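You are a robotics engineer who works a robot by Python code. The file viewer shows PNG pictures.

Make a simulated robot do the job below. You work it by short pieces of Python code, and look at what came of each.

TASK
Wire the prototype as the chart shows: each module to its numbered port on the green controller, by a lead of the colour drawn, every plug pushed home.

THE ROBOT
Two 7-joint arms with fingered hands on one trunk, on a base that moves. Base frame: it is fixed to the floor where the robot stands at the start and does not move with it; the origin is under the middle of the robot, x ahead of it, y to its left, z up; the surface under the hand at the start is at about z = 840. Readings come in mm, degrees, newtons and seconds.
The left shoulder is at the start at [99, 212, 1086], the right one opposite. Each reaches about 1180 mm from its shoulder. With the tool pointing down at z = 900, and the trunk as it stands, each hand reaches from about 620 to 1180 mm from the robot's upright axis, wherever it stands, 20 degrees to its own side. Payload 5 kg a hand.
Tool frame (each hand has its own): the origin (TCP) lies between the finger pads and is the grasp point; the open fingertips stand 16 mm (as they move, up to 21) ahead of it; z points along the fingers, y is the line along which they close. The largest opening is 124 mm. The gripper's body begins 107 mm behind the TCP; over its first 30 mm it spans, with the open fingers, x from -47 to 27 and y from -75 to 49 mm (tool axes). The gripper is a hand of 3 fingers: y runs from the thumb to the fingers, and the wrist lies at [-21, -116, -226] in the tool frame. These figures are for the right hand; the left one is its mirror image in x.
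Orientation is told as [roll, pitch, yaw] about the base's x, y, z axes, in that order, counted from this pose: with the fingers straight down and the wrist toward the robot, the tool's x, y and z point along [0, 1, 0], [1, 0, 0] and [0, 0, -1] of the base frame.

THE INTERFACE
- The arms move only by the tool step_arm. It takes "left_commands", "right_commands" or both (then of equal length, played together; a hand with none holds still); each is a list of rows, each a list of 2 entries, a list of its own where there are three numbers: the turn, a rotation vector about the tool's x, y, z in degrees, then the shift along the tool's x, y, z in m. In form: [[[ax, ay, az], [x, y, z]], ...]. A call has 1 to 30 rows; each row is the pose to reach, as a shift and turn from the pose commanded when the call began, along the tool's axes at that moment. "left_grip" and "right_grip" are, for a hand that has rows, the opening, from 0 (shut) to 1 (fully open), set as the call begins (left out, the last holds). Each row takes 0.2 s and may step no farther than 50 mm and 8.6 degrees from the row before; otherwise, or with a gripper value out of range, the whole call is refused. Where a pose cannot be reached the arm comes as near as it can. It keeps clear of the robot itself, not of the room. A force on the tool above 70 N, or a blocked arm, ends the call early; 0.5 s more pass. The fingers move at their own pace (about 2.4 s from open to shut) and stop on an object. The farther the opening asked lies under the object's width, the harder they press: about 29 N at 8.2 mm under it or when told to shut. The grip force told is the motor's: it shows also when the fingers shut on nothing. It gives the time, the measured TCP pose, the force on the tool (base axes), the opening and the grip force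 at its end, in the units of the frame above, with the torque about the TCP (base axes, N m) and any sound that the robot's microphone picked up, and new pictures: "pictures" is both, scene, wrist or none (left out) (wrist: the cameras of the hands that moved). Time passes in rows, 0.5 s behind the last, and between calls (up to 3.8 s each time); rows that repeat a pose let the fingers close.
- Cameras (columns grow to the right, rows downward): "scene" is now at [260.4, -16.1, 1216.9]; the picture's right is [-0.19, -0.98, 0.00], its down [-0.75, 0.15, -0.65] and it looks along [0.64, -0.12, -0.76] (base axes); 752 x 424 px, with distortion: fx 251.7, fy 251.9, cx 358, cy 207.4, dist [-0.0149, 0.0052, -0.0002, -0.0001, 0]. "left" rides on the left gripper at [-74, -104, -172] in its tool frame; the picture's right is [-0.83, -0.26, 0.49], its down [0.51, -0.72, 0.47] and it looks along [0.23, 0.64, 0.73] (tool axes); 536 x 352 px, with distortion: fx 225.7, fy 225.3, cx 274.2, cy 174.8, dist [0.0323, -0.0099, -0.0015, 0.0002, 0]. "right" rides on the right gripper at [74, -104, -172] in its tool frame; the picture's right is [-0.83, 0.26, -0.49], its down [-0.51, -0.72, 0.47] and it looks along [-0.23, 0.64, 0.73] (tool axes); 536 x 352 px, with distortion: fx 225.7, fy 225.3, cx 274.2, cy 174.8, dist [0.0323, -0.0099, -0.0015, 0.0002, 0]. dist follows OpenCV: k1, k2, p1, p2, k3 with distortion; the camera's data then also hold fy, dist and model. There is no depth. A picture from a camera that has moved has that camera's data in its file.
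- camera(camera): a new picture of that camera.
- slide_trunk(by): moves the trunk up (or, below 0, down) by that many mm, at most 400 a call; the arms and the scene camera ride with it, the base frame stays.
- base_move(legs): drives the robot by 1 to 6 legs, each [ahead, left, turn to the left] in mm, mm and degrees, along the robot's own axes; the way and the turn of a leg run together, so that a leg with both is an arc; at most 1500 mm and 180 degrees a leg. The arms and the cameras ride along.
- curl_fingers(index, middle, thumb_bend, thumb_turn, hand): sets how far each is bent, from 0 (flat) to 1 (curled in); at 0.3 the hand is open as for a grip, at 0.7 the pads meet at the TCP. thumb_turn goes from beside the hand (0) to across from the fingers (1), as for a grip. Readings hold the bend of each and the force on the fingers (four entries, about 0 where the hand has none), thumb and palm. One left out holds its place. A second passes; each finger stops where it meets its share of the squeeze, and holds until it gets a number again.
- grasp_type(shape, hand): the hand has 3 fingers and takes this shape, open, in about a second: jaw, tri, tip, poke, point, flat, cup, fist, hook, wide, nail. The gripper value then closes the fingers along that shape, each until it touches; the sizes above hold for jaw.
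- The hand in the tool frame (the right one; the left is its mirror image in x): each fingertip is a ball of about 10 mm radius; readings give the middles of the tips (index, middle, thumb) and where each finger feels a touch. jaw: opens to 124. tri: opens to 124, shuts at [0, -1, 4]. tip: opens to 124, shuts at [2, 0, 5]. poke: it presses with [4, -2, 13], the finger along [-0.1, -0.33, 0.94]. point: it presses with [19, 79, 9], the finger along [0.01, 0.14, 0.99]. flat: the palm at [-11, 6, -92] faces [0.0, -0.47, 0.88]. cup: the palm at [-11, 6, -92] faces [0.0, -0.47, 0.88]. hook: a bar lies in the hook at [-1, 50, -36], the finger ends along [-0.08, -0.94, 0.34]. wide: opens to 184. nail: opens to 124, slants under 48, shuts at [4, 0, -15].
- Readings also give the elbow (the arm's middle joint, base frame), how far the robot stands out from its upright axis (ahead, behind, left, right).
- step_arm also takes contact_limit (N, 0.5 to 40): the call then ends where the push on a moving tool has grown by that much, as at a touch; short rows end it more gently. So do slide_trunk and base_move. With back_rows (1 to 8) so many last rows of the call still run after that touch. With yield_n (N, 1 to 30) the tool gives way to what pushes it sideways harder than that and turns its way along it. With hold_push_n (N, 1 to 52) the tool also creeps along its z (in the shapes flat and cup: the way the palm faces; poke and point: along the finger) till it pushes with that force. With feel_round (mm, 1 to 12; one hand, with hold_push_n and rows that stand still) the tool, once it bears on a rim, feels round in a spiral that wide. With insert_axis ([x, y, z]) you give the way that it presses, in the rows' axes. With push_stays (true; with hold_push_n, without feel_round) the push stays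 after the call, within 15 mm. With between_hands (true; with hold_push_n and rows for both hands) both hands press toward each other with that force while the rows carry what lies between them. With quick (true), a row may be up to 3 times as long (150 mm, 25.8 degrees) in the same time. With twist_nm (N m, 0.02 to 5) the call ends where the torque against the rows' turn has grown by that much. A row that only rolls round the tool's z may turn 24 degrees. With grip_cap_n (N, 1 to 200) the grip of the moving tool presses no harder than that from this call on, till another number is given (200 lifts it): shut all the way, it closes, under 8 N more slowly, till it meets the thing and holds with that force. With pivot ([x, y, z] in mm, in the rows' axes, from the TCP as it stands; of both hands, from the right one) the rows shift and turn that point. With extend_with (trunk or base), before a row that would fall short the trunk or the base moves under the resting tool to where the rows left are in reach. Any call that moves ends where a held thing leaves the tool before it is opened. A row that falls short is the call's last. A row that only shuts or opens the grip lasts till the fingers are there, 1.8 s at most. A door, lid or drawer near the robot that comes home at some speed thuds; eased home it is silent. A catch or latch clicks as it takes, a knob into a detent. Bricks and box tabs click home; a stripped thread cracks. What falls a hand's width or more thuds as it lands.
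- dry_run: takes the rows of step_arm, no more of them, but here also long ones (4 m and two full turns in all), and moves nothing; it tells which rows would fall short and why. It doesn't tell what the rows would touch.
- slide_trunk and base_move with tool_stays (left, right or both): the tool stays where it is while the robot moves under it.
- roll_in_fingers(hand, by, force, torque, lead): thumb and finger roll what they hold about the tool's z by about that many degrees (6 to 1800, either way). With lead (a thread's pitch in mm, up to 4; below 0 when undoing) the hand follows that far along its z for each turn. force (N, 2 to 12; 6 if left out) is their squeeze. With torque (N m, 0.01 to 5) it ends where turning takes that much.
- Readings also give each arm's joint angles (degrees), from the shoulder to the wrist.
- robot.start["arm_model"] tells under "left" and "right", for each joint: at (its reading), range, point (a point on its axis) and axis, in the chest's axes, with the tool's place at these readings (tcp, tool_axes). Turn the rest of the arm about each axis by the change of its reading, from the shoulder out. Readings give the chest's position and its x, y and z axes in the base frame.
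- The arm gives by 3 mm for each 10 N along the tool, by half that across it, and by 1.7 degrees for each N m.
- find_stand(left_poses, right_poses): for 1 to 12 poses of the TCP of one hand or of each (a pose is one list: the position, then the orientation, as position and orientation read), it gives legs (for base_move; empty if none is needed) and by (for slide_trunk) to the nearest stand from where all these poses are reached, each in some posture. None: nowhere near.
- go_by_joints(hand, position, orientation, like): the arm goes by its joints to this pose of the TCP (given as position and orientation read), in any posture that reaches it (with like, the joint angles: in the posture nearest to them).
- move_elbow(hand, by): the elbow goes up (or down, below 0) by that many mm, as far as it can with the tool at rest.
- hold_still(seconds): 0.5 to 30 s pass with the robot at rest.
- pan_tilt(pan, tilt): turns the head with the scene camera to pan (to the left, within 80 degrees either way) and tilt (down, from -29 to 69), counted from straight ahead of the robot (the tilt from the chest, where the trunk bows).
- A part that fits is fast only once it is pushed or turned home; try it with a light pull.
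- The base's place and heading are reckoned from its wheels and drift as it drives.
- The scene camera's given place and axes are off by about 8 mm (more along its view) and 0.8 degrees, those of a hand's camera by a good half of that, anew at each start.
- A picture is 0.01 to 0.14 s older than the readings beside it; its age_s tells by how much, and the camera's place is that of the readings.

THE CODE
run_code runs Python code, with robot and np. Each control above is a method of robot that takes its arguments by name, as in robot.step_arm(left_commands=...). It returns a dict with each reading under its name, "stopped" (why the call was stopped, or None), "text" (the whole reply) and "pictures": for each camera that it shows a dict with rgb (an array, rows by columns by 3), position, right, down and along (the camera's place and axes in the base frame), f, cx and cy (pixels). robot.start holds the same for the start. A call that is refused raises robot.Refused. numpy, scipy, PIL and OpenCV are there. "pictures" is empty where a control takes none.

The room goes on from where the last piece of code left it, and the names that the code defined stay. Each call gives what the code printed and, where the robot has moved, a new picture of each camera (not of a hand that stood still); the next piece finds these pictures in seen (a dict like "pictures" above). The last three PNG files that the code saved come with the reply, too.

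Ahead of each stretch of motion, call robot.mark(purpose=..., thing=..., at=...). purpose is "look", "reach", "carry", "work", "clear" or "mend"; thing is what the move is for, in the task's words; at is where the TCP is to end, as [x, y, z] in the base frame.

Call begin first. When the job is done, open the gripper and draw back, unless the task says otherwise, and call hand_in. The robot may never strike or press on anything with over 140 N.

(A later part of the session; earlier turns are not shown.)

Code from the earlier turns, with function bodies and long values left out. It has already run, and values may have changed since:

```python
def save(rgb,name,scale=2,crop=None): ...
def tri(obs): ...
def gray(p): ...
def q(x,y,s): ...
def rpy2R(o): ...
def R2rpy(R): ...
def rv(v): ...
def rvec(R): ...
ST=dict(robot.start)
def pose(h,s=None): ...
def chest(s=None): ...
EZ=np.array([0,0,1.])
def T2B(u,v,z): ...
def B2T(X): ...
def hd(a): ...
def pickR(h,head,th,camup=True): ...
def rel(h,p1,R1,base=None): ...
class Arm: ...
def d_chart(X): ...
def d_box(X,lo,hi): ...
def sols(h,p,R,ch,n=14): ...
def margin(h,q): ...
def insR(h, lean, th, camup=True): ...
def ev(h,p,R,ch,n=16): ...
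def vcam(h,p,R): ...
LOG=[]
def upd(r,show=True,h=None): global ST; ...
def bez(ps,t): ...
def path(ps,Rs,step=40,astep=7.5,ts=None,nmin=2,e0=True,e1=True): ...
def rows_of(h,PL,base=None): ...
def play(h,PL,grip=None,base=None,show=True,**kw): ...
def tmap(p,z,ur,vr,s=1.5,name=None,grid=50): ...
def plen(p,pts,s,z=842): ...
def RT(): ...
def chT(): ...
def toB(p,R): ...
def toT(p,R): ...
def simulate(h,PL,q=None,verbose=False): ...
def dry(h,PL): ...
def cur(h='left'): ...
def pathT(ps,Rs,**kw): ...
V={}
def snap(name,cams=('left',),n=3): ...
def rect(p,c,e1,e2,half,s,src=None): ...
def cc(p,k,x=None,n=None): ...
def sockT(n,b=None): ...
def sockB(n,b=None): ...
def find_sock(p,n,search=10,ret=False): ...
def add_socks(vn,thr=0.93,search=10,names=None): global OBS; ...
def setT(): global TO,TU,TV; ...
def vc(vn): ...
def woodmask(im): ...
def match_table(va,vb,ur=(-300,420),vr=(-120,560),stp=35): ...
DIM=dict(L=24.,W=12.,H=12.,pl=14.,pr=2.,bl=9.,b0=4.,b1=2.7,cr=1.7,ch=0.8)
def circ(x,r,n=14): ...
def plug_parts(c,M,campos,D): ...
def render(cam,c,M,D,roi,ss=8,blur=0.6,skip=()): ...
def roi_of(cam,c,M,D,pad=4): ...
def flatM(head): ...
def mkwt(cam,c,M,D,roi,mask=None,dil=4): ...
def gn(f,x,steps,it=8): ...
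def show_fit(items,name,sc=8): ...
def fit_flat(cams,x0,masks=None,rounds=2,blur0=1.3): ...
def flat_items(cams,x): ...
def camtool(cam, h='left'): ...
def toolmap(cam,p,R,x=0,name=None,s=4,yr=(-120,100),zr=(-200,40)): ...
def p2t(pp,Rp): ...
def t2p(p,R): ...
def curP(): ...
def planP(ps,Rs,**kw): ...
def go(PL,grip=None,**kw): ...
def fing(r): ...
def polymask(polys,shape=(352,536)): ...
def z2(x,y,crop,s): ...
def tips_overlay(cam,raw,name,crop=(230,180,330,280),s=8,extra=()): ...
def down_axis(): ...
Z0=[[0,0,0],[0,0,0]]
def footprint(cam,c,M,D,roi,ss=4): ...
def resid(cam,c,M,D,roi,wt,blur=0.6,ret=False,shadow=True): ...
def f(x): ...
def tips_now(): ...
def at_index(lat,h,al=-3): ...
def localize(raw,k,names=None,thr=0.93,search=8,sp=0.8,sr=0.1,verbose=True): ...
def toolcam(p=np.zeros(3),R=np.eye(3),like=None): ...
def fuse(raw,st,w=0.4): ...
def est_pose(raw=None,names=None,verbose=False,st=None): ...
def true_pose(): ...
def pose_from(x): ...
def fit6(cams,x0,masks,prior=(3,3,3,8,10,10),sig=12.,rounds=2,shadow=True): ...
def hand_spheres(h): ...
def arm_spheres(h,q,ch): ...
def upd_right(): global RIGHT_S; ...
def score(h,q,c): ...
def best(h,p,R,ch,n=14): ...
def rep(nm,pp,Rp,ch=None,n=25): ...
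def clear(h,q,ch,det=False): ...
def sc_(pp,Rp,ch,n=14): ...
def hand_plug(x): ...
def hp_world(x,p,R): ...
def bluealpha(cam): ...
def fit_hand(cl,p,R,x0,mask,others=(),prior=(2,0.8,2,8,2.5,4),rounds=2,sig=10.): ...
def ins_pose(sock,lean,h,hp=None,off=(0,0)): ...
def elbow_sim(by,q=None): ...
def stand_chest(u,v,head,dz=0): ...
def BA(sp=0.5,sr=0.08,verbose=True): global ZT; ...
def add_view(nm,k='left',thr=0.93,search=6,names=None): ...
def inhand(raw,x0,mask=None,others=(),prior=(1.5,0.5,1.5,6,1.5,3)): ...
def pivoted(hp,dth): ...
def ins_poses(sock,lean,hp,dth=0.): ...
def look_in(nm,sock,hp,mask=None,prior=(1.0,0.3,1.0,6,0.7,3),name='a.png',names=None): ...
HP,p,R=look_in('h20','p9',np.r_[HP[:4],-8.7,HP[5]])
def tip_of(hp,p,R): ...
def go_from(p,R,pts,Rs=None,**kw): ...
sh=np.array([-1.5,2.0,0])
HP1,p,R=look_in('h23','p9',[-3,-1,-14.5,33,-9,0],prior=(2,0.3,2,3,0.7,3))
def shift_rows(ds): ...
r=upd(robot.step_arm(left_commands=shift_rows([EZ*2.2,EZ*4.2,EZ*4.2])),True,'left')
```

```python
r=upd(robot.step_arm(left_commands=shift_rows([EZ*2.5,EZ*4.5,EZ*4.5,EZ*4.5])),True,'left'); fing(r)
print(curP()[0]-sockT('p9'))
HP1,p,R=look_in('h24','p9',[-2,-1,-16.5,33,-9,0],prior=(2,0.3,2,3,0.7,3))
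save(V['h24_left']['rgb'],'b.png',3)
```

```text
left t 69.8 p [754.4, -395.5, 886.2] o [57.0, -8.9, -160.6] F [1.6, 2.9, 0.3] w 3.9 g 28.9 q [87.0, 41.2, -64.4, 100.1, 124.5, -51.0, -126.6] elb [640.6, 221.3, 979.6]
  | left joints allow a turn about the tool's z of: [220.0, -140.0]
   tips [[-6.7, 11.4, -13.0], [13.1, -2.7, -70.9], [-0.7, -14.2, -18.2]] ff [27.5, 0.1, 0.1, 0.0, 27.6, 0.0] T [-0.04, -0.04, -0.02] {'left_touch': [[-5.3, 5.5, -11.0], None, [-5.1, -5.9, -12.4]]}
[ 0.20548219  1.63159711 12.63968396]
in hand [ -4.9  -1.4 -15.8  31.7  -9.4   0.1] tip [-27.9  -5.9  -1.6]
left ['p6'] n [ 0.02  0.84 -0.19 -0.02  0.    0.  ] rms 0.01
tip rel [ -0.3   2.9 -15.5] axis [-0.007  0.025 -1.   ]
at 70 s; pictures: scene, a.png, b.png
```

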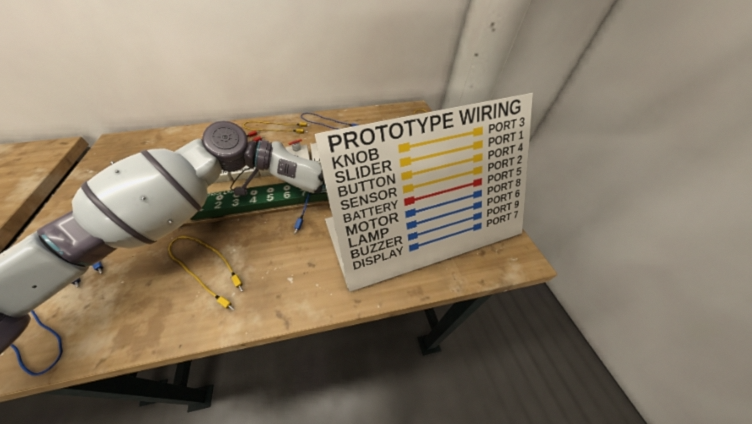

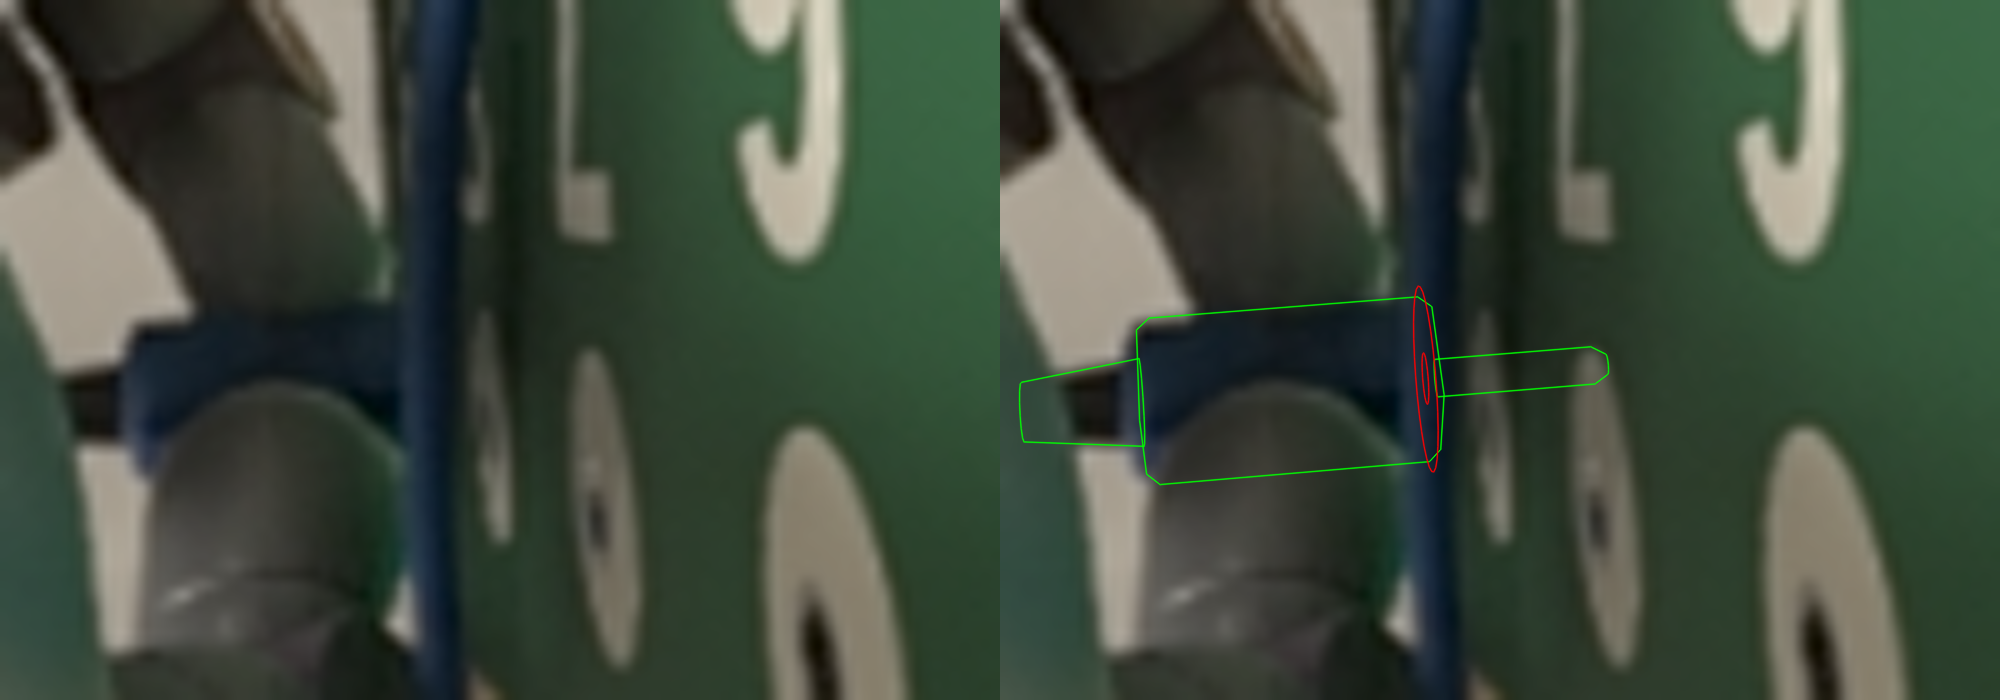

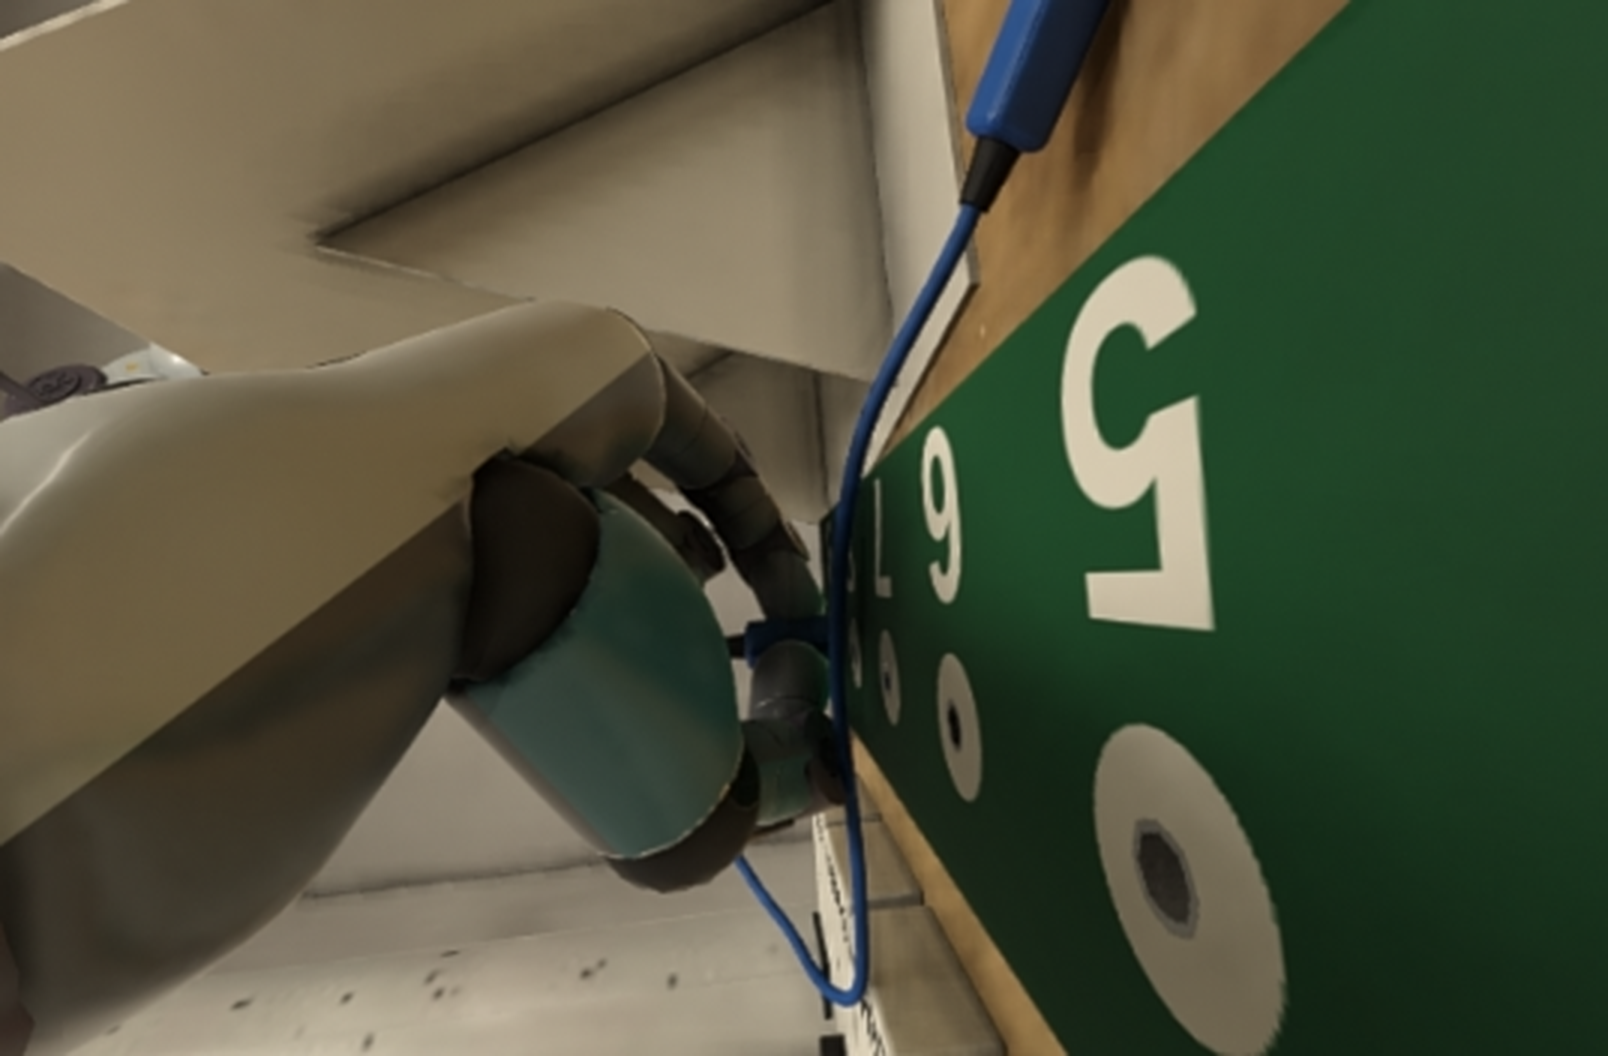

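```python
names=['upd','fing','down_axis','shift_rows','pose','cur','curP','true_pose','est_pose','p2t','t2p','hd','pickR','insR','planP','pathT','go','go_from','play','simulate','dry','elbow_sim','best','rep','sc_','clear','stand_chest','upd_right','snap','save','q','z2','proj','onz','tri','cc','localize','add_view','BA','vc','tmap','fit_flat','flat_items','fit6','pose_from','show_fit','polymask','hand_plug','hp_world','fit_hand','inhand','tip_of','pivoted','ins_pose','ins_poses','look_in','toolmap','tips_now','T2B','B2T','toT','toB','sockT']
snap('s20',('left','right','scene'),3)
save(V['s20_left']['rgb'],'a.png',3); save(V['s20_right']['rgb'],'b.png',3); save(V['s20_scene']['rgb'],'c.png',2)
print(ST['text'])
```

```text
clock: 69.8
left_position: [754.4, -395.5, 886.2]
left_orientation: [57.0, -8.9, -160.6]
left_wrist_force: [1.6, 2.9, 0.3]
left_mean force: [1.12, 1.54, -0.08]
left_ft_torque: [-0.04, -0.04, -0.02]
left_gripper_width: 3.9
left_finger_force: 28.9
left_shape: nail
left_bend: [0.74, 1.0, 0.5, 1.0]
left_finger forces: [27.5, 0.1, 0.1, 0.0, 27.6, 0.0]
left_fingertips: [[-6.7, 11.4, -13.0], [13.1, -2.7, -70.9], [-0.7, -14.2, -18.2]]
left_touch: [[-5.3, 5.5, -11.0], -, [-5.1, -5.9, -12.4]]
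left_joint angles: [87.0, 41.2, -64.4, 100.1, 124.5, -51.0, -126.6]
left_elbow: [640.6, 221.3, 979.6]
right_position: [529.3, -743.7, 1361.5]
right_orientation: [20.1, -10.2, -3.4]
right_wrist_force: [-0.6, 0.3, -0.6]
right_mean force: [-0.19, 0.04, 0.08]
right_ft_torque: [0.01, 0.04, 0.0]
right_gripper_width: 123.7
right_finger_force: 0.1
right_shape: jaw
right_bend: [0.3, 0.3, 0.3, 0.97]
right_finger forces: [0.0, 0.0, 0.0, 0.0, 0.0, 0.0]
right_fingertips: [[9.3, 71.4, 3.7], [-16.4, 71.7, 5.4], [0.2, -72.2, 1.9]]
right_joint angles: [104.9, 69.3, -16.0, 98.7, -80.0, 98.3, -158.5]
right_elbow: [144.2, -831.7, 1165.3]
left joints allow a turn about the tool's z of: [220.0, -140.0]
trunk travel left (down, up): [-375.0, 189.0]
robot x, y, heading: [101.3, -127.8, -18.1]
stands out: [772.0, 278.0, 595.0, 743.0]
chest position: [160.9, -148.7, 1192.0]
chest axes: [[0.8123, -0.2677, -0.5181], [0.3129, 0.9498, -0.0001], [0.4922, -0.162, 0.8553]]
head pan, tilt: [-11.0, 49.6]
at 70 s; pictures: a.png, b.png, c.png
```

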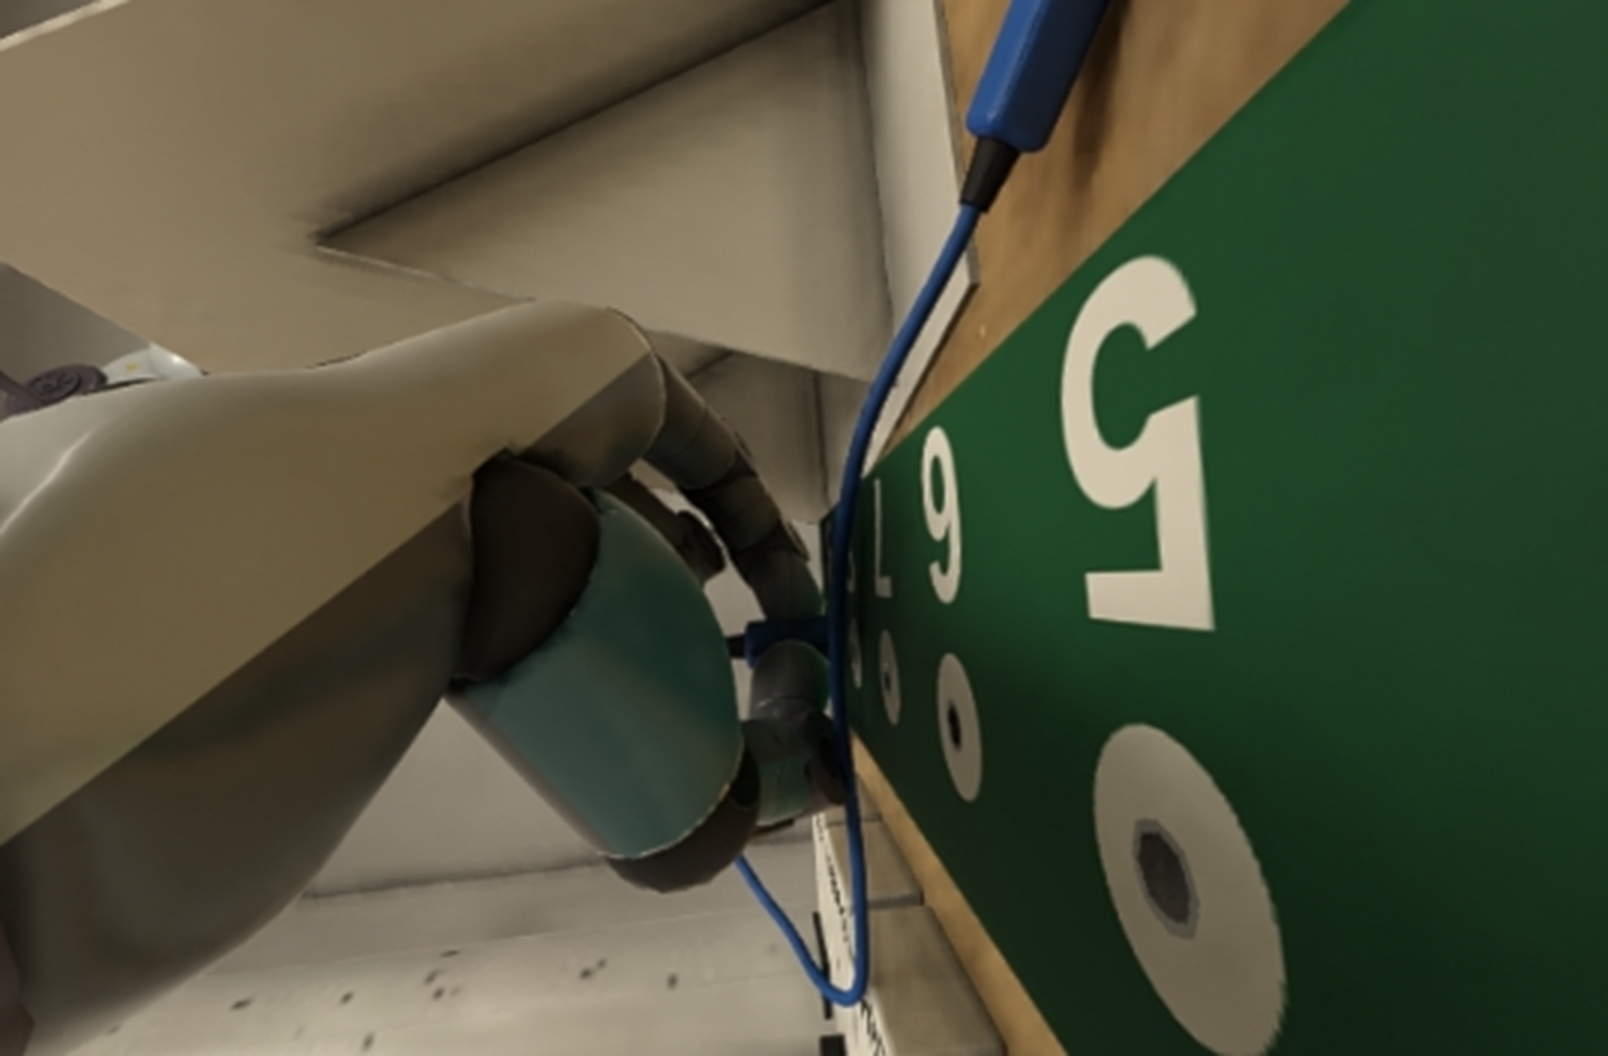

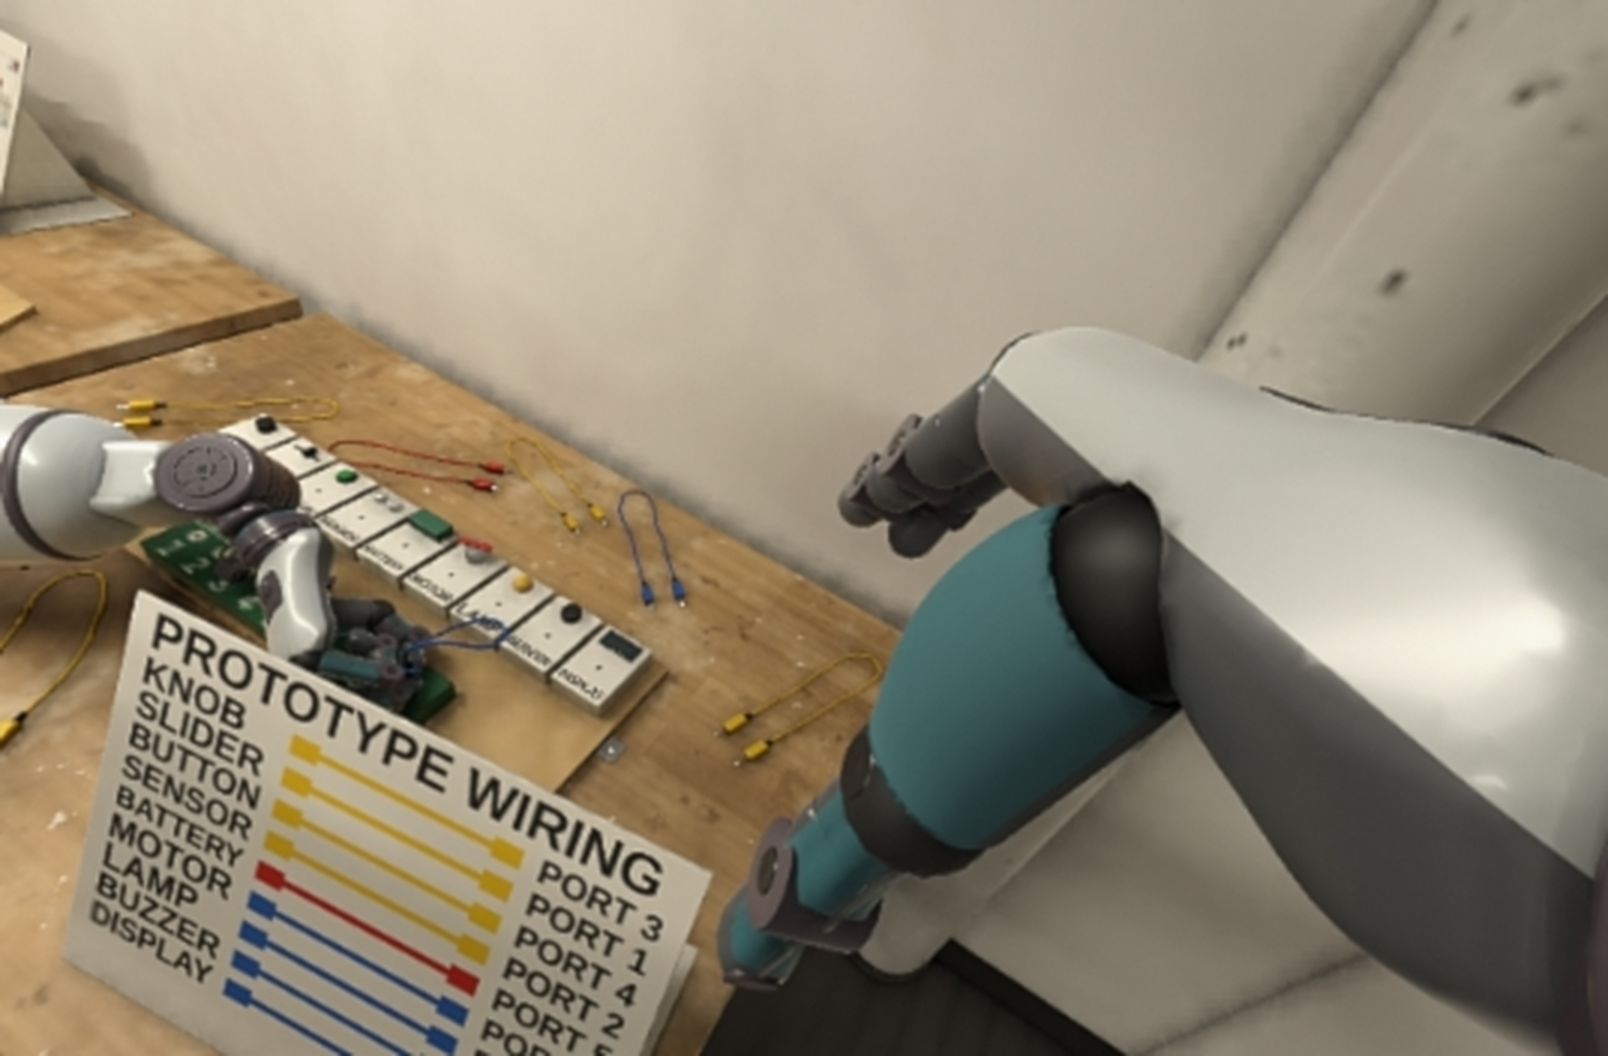

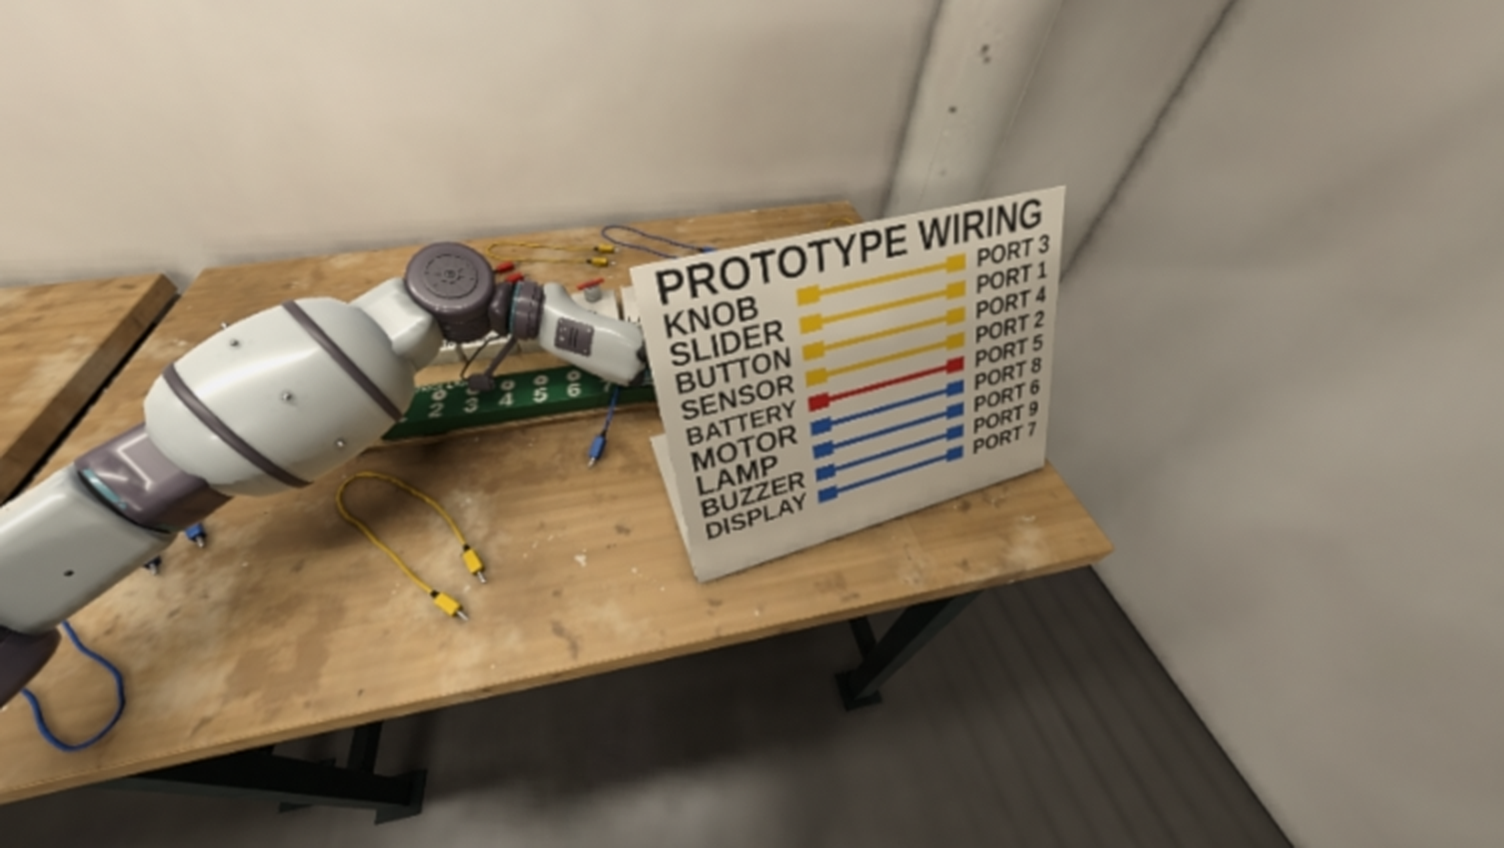

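```python
pB,RB,cl=est_pose(V['s20_left'],verbose=True)
cs=localize(V['s20_scene'],'scene')
save(V['s20_scene']['rgb'],'a.png',12,(270,180,340,245))
print(curP())
```

```text
left ['p6'] n [ 0.02  0.84 -0.19 -0.02  0.    0.  ] rms 0.01
scene ['p4', 'p5', 'p6'] n [ 0.14  0.06 -0.23 -0.01  0.    0.01] rms 0.07
(array([ 2.01991323e-01, -1.58369076e+02,  8.91478280e+02]), array([[ 0.39183923, -0.78896006,  0.47329065],
       [-0.38751235, -0.60809826, -0.6928569 ],
       [ 0.83444364,  0.08808254, -0.54400852]]))
at 70 s; pictures: a.png
```

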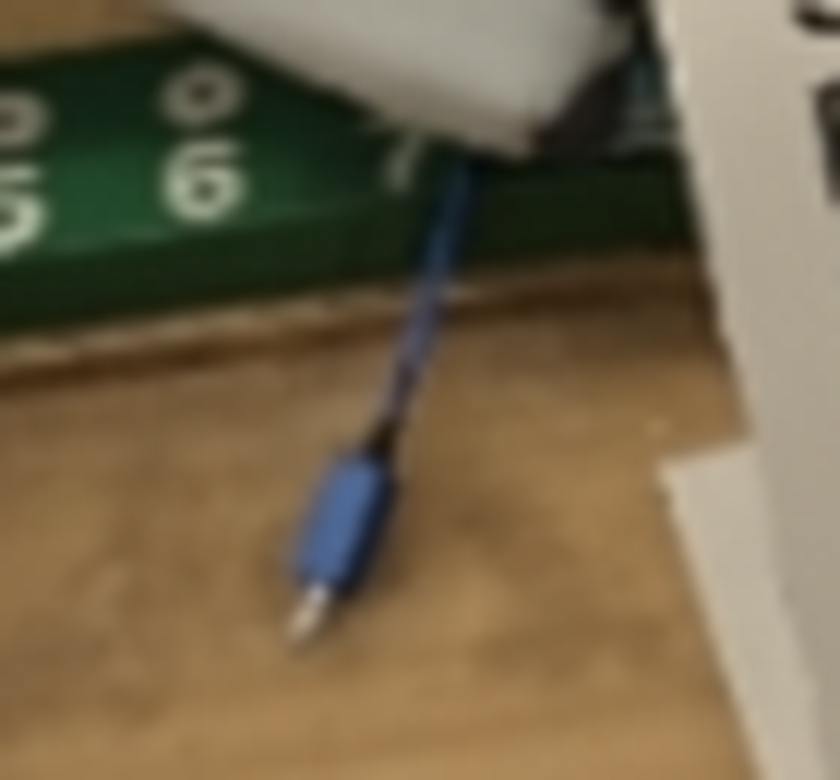

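```python
X,res=tri([(cl,q(1000,145,3)),(cs,z2(375,455,(270,180),12))]); print(B2T(X),res)
x6=fit6([cl,cs],[-76,-65,856,172,-30,0],[None,None],prior=(8,8,8,12,15,30),rounds=3)
print(x6.round(1)); show_fit([(c_,*pose_from(x6),DIM) for c_ in (cl,cs)],'a.png')
```

```text
[-85.66041101 -66.61689914 856.95722661] [array([-0.9,  1.6]), array([-0.2,  0.3])]
[-67.  -60.7 859.6 196.6 -31.3  16.4]
at 70 s; pictures: a.png
```

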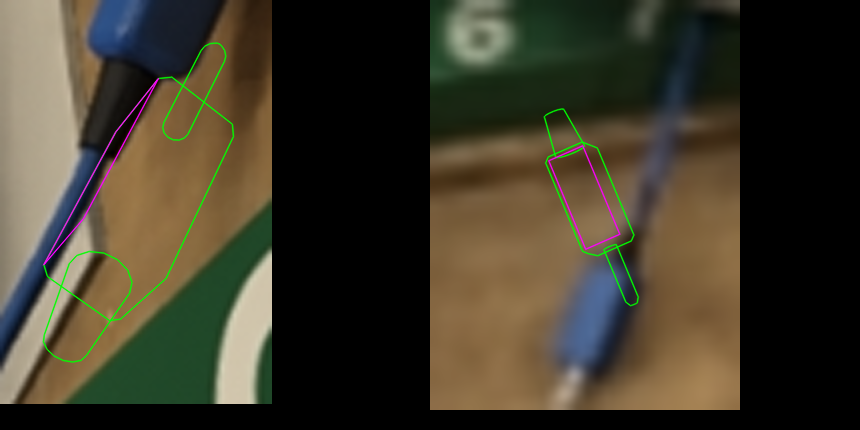

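```python
x6=fit6([cl,cs],[-97.5,-64.5,852,168,-21,0],[None,None],prior=(4,4,4,8,10,30),rounds=3)
print(x6.round(1)); show_fit([(c_,*pose_from(x6),DIM) for c_ in (cl,cs)],'a.png')
c_,M_=pose_from(x6); print('tip',B2T(c_+27.4*M_[:,0]).round(1))
for th in (30,44,55):
    rep('U th%d'%th,[-94,-65,853],pickR('left',x6[3],th,True))
    rep('D th%d'%th,[-94,-65,853],pickR('left',x6[3],th,False))
```

```text
[-96.7 -60.3 851.9 147.2 -20.7  16.5]
tip [-118.3  -46.4  842.2]
U th30 30 q[91, 29, -64, 87, 111, -104, -49] {'table': 51, 'boxes': 0, 'feat': 58}
D th30 -34 q[128, 15, -115, 104, -91, 115, -43] {'chart': -24, 'table': 50, 'boxes': 5}
U th44 20 q[120, 25, -112, 79, 144, -91, -60] {'table': 42, 'boxes': -9, 'feat': 15}
D th44 -11 q[132, 8, -124, 95, 100, -115, 126] {'chart': -1, 'table': 40, 'boxes': 0}
U th55 7 q[130, 13, -138, 72, -13, 93, 109] {'table': 28, 'boxes': -16, 'feat': -17}
D th55 -9 q[134, 1, -132, 89, 108, -115, 116] {'chart': 0, 'table': 17, 'boxes': -5}
at 70 s; pictures: a.png
```

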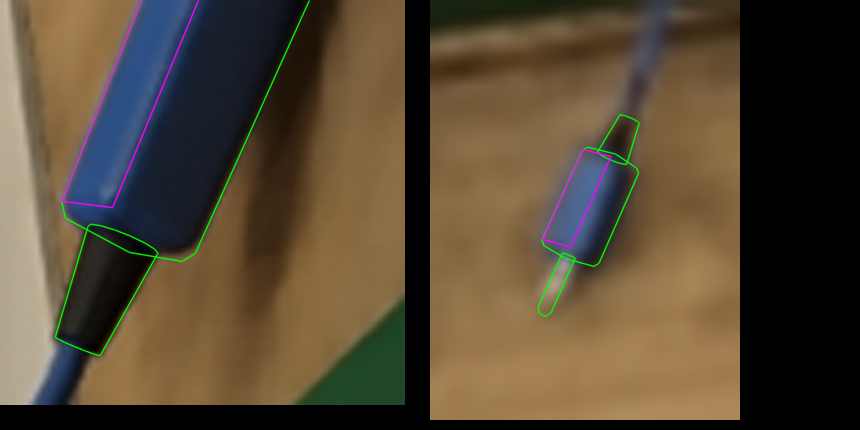

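```python
for l in LOG[-32:]:
    print(l.get('clock'),l.get('left_shape'),l.get('left_bend'),l.get('left_gripper_width'),l.get('left_finger_force'),l.get('left_fingertips'),l.get('left_wrist_force'))
for th in (15,20,25):
    rep('U th%d'%th,[-93,-62.5,853.5],pickR('left',x6[3],th,True))
```

```text
3.4 tip [0.32, 0.9, 0.3, 0.97] 119.0 0.0 [[-1.2, 66.8, 4.2], [13.0, -4.5, -50.9], [0.1, -71.9, 1.9]] [-0.4, 0.5, 0.3]
5.9 tip [0.65, 0.93, 0.62, 1.0] 25.0 0.0 [[-3.3, 17.9, 3.9], [12.0, -4.9, -57.6], [0.3, -20.1, 3.0]] [0.1, -0.2, -0.1]
7.4 tip [0.59, 0.93, 0.6, 1.0] 31.2 0.0 [[-1.6, 24.8, 4.7], [13.3, -4.1, -56.5], [0.0, -25.9, 2.7]] [-0.2, 0.0, 0.9]
9.0 tip [0.62, 0.93, 0.63, 1.0] 22.4 0.1 [[-2.8, 21.1, 5.1], [13.3, -4.1, -56.5], [-0.4, -22.1, 4.2]] [-1.1, 0.3, 0.9]
10.8 tip [0.68, 0.99, 0.68, 1.0] 4.7 28.8 [[-4.7, 11.0, 4.6], [13.2, -4.2, -68.3], [0.8, -12.9, 3.3]] [-1.8, -1.9, 4.1]
12.2 tip [0.7, 1.0, 0.7, 1.0] 3.6 29.0 [[-3.3, 7.9, 3.9], [13.3, -2.9, -70.5], [0.8, -3.1, 0.4]] [0.1, 0.6, -0.3]
13.4 tip [0.7, 1.0, 0.7, 1.0] 3.6 29.5 [[-3.3, 7.9, 3.9], [13.3, -2.9, -70.5], [0.8, -3.1, 0.4]] [0.8, 0.1, 0.6]
15.1 tip [0.7, 1.0, 0.7, 1.0] 3.6 28.3 [[-3.3, 7.9, 3.9], [13.3, -2.9, -70.5], [0.8, -3.1, 0.4]] [0.3, -0.3, 1.6]
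17.5 tip [0.61, 0.93, 0.61, 1.0] 27.5 0.1 [[-2.0, 23.1, 5.9], [12.6, -4.9, -56.9], [-0.2, -24.3, 2.9]] [0.0, 0.2, -0.4]
18.4 nail [0.31, 0.93, 0.3, 0.97] 112.9 0.0 [[0.1, 71.2, 3.4], [12.6, -4.9, -56.9], [0.3, -70.7, 2.7]] [-0.8, 0.0, 0.1]
23.9 nail [0.73, 0.94, 0.5, 1.0] 22.7 0.1 [[-4.4, 18.7, -14.8], [13.6, -4.2, -58.5], [-2.8, -22.4, -17.1]] [-0.1, -0.3, -0.4]
26.1 nail [0.6, 0.93, 0.43, 1.0] 51.1 0.2 [[-1.2, 36.0, -11.6], [12.8, -4.0, -58.0], [-2.4, -35.9, -13.0]] [-1.0, 0.1, 0.0]
27.4 nail [0.72, 0.93, 0.5, 1.0] 24.0 1.4 [[-5.2, 19.4, -14.3], [12.8, -4.0, -58.0], [-2.6, -24.5, -17.7]] [-0.4, 0.5, -1.0]
28.8 nail [0.72, 0.93, 0.5, 1.0] 22.9 0.0 [[-5.0, 20.6, -15.9], [12.8, -4.0, -58.0], [-3.4, -21.7, -15.4]] [0.6, -0.6, 1.8]
30.8 nail [0.72, 0.93, 0.5, 1.0] 23.5 0.0 [[-5.0, 20.6, -15.9], [12.8, -4.0, -58.0], [-3.4, -21.7, -15.4]] [0.0, 0.2, 0.9]
32.2 nail [0.72, 0.93, 0.5, 1.0] 23.5 0.0 [[-5.0, 20.6, -15.9], [12.8, -4.0, -58.0], [-3.4, -21.7, -15.4]] [0.3, 0.6, -0.2]
35.6 nail [0.74, 0.97, 0.5, 1.0] 5.6 3.1 [[-6.9, 11.5, -14.3], [13.4, -4.3, -65.4], [-3.8, -15.0, -16.6]] [0.1, 0.1, 0.3]
37.7 nail [0.72, 0.93, 0.5, 1.0] 19.4 0.0 [[-4.6, 20.2, -14.4], [13.2, -4.0, -57.0], [-2.4, -20.8, -16.5]] [0.2, 0.6, 0.2]
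39.0 fingers [0.72, 0.96, 0.5, 1.0] 25.3 0.5 [[-4.6, 20.2, -14.4], [14.0, -3.6, -62.6], [-3.1, -21.3, -16.3]] [1.1, 0.8, 1.1]
40.7 nail [0.74, 0.99, 0.5, 1.0] 6.6 12.1 [[-5.9, 12.7, -13.8], [12.4, -5.4, -68.6], [-4.6, -14.5, -17.4]] [-0.7, -0.4, 2.5]
44.4 nail [0.74, 1.0, 0.5, 1.0] 6.9 5.4 [[-5.9, 12.7, -13.8], [13.1, -2.7, -70.9], [-2.2, -15.7, -16.9]] [0.4, 0.5, -0.2]
47.4 nail [0.74, 1.0, 0.5, 1.0] 5.8 7.6 [[-5.9, 12.7, -13.8], [13.1, -2.7, -70.9], [-2.6, -15.6, -17.3]] [-0.1, 0.1, -1.3]
49.6 nail [0.74, 1.0, 0.5, 1.0] 5.9 8.0 [[-5.9, 12.7, -13.8], [13.1, -2.7, -70.9], [-2.6, -15.6, -17.3]] [-0.1, 1.7, 0.0]
53.7 nail [0.74, 1.0, 0.5, 1.0] 5.9 7.9 [[-5.9, 12.7, -13.8], [13.1, -2.7, -70.9], [-2.6, -15.6, -17.3]] [-0.1, 0.1, -0.2]
56.1 nail [0.74, 1.0, 0.5, 1.0] 5.3 7.9 [[-5.9, 12.7, -13.8], [13.1, -2.7, -70.9], [-4.2, -15.1, -17.6]] [-0.4, -0.1, -0.4]
61.0 nail [0.74, 1.0, 0.5, 1.0] 6.2 7.9 [[-5.9, 12.7, -13.8], [13.1, -2.7, -70.9], [-3.7, -14.5, -16.0]] [0.2, -0.4, -0.8]
62.0 nail [0.74, 1.0, 0.5, 1.0] 5.6 8.2 [[-5.9, 12.7, -13.8], [13.1, -2.7, -70.9], [-3.7, -14.5, -16.0]] [-0.7, 0.1, -1.0]
64.5 nail [0.74, 1.0, 0.5, 1.0] 5.7 9.1 [[-5.9, 12.7, -13.8], [13.1, -2.7, -70.9], [-3.7, -14.5, -16.0]] [0.8, 1.1, 2.5]
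66.4 nail [0.74, 1.0, 0.5, 1.0] 5.3 17.9 [[-5.9, 12.7, -13.8], [13.1, -2.7, -70.9], [-2.4, -13.9, -16.8]] [0.1, 0.3, 10.3]
67.9 nail [0.74, 1.0, 0.5, 1.0] 5.0 28.4 [[-5.6, 12.5, -13.3], [13.1, -2.7, -70.9], [-0.2, -12.5, -18.2]] [2.3, 0.4, 17.9]
68.6 nail [0.74, 1.0, 0.5, 1.0] 4.9 28.8 [[-5.6, 12.5, -13.3], [13.1, -2.7, -70.9], [-0.2, -12.5, -18.2]] [1.0, 1.6, 7.7]
69.8 nail [0.74, 1.0, 0.5, 1.0] 3.9 28.9 [[-6.7, 11.4, -13.0], [13.1, -2.7, -70.9], [-0.7, -14.2, -18.2]] [1.6, 2.9, 0.3]
U th15 39 q[134, 32, -126, 96, 147, -61, -79] {'table': 58, 'boxes': 9}
U th20 36 q[112, 36, -95, 93, -55, 80, 118] {'table': 56, 'boxes': 6}
U th25 33 q[90, 31, -63, 90, 109, -101, -51] {'table': 49, 'boxes': 3}
at 70 s; pictures: none, as the robot has not moved
```

```python
robot.mark(purpose='work',thing='blue plug in port 9 (light pull)',at=(pose('left')[0]+[0,0,2]).tolist())
r=robot.step_arm(left_commands=shift_rows([[0,0,2],[0,0,2]])); upd(r,True,'left'); print(r.get('left_mean force'))
def grip_target(x6,th,back=3.5,dz=3.7):
    c_,M_=pose_from(x6); c_,M_=toT(c_,M_); Rp=pickR('left',x6[3],th,True)
    return c_-back*M_[:,0]-dz*Rp[:,2],Rp
P,Rp=grip_target(x6,16); print(P)
p0,R0_=curP()
PL=planP([p0,p0-45*R0_[:,2],np.array([-45,-95,965.]),P-70*Rp[:,2],P-42*Rp[:,2]],[R0_,R0_,Rp,Rp],ts=[0,0.15,0.85,1])
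PLUGGED=[]
simulate('left',PL,verbose=True)
```

```text
left t 70.3 p [754.3, -395.4, 886.0] o [57.0, -8.9, -160.6] F [1.9, 2.7, -3.4] w 3.9 g 29.4 q [87.0, 41.2, -64.4, 100.1, 124.4, -51.0, -126.5] elb [640.6, 221.3, 979.6]
  | left joints allow a turn about the tool's z of: [220.0, -140.0]
None
[-93.10079536 -62.63419165 856.65582091]
0 [  -2. -158.  898.] [  87.   43.  -64.  102.  125.  -51. -126.] 0.0 {'chart': 101, 'table': 52, 'wall': 391, 'boxes': 10, 'feat': 116, 'self': 405, 'rarm': 500}
1 [ -13. -141.  913.] [  90.   45.  -65.  105.  125.  -52. -120.] 0.0 {'chart': 86, 'table': 80, 'wall': 398, 'boxes': 27, 'feat': 126, 'self': 394, 'rarm': 503}
2 [ -20. -131.  922.] [  94.   46.  -68.  105.  123.  -54. -110.] 0.0001 {'chart': 77, 'table': 110, 'wall': 396, 'boxes': 37, 'feat': 133, 'self': 385, 'rarm': 504}
3 [ -26. -123.  930.] [  99.   46.  -70.  105.  122.  -57. -102.] 0.0001 {'chart': 69, 'table': 134, 'wall': 391, 'boxes': 48, 'feat': 141, 'self': 378, 'rarm': 504}
4 [ -32. -115.  937.] [102.  45. -73. 105. 121. -61. -94.] 0.0 {'chart': 63, 'table': 148, 'wall': 385, 'boxes': 57, 'feat': 148, 'self': 373, 'rarm': 503}
5 [ -38. -108.  940.] [105.  45. -75. 104. 121. -64. -87.] 0.0 {'chart': 59, 'table': 157, 'wall': 378, 'boxes': 62, 'feat': 155, 'self': 370, 'rarm': 501}
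6 [ -45. -101.  940.] [108.  43. -77. 103. 121. -68. -80.] 0.0 {'chart': 58, 'table': 160, 'wall': 370, 'boxes': 64, 'feat': 162, 'self': 370, 'rarm': 499}
7 [-52. -94. 936.] [110.  42. -79. 101. 122. -72. -75.] 0.0 {'chart': 60, 'table': 158, 'wall': 363, 'boxes': 61, 'feat': 168, 'self': 372, 'rarm': 496}
8 [-60. -88. 927.] [111.  41. -81.  99. 122. -75. -70.] 0.0 {'chart': 65, 'table': 151, 'wall': 355, 'boxes': 55, 'feat': 173, 'self': 375, 'rarm': 494}
9 [-68. -82. 918.] [112.  39. -84.  97. 123. -78. -65.] 0.0 {'chart': 72, 'table': 141, 'wall': 346, 'boxes': 47, 'feat': 174, 'self': 379, 'rarm': 491}
10 [-74. -77. 908.] [113.  37. -86.  95. 124. -82. -61.] 0.0 {'chart': 81, 'table': 129, 'wall': 336, 'boxes': 40, 'feat': 158, 'self': 381, 'rarm': 487}
11 [-81. -73. 894.] [112.  37. -87.  95. 124. -82. -59.] 0.0 {'chart': 87, 'table': 114, 'wall': 336, 'boxes': 29, 'feat': 143, 'self': 383, 'rarm': 487}
12 [-85. -70. 881.] [112.  37. -88.  95. 123. -82. -60.] 0.0 {'chart': 91, 'table': 101, 'wall': 340, 'boxes': 20, 'feat': 134, 'self': 385, 'rarm': 488}
n 13 q_end [112.  37. -88.  95. 123. -82. -60.] elbowT [-214.  352. 1115.] err 0.0001 margin 33 {'chart': 58, 'table': 52, 'wall': 336, 'boxes': 10, 'feat': 116, 'self': 370, 'rarm': 487}
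at 70 s; pictures: scene
```

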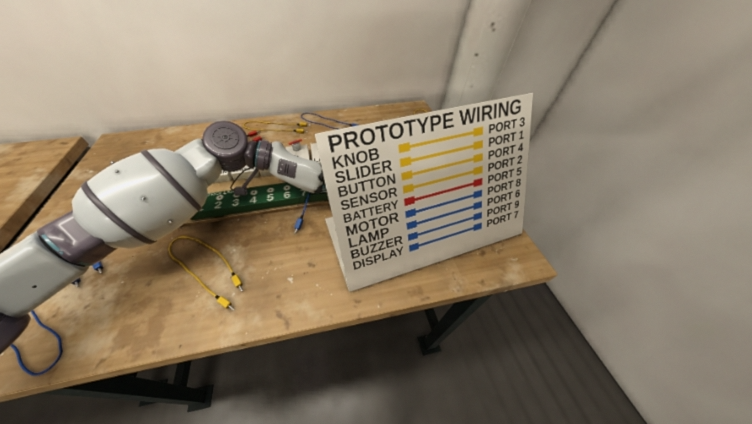

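```python
robot.mark(purpose='clear',thing='blue plug in port 9',at=PL[2][0].tolist())
b=true_pose()
r=play('left',[b]+PL[:3],24/124,base=b) if False else None
r=robot.step_arm(left_commands=[Z0],left_grip=24/124); upd(r,True,'left')
PLUGGED=['p9']
robot.mark(purpose='reach',thing='second plug of the blue lead in port 9',at=PL[-1][0].tolist())
r=go(PL); fing(r)
snap('s21',('left','scene','right'),3); save(V['s21_left']['rgb'],'a.png',3); save(V['s21_right']['rgb'],'b.png',5,(0,110,300,300))
```

```text
left t 71.4 p [754.0, -395.0, 887.5] o [57.0, -9.0, -160.6] F [0.4, -0.9, 1.1] w 25.4 g 0.0 q [87.1, 41.2, -64.4, 100.2, 124.5, -51.0, -126.3] elb [646.8, 218.4, 980.0]
  | left joints allow a turn about the tool's z of: [220.0, -140.0]
left t 74.5 p [697.5, -270.4, 880.4] o [-16.1, -1.4, -137.0] F [0.0, -0.5, 0.2] w 24.8 g 0.0 q [111.3, 37.4, -87.1, 95.3, 122.9, -81.9, -59.6] elb [706.3, 170.9, 1111.0]
  | left joints allow a turn about the tool's z of: [120.0, -240.0]
   tips [[-4.7, 21.8, -14.1], [11.9, -4.6, -55.8], [-3.5, -22.8, -16.2]] ff [0.1, 0.0, 0.0, 0.0, 0.1, 0.0] T [0.01, 0.01, 0.01] {}
at 75 s; pictures: scene, left, a.png, b.png
```

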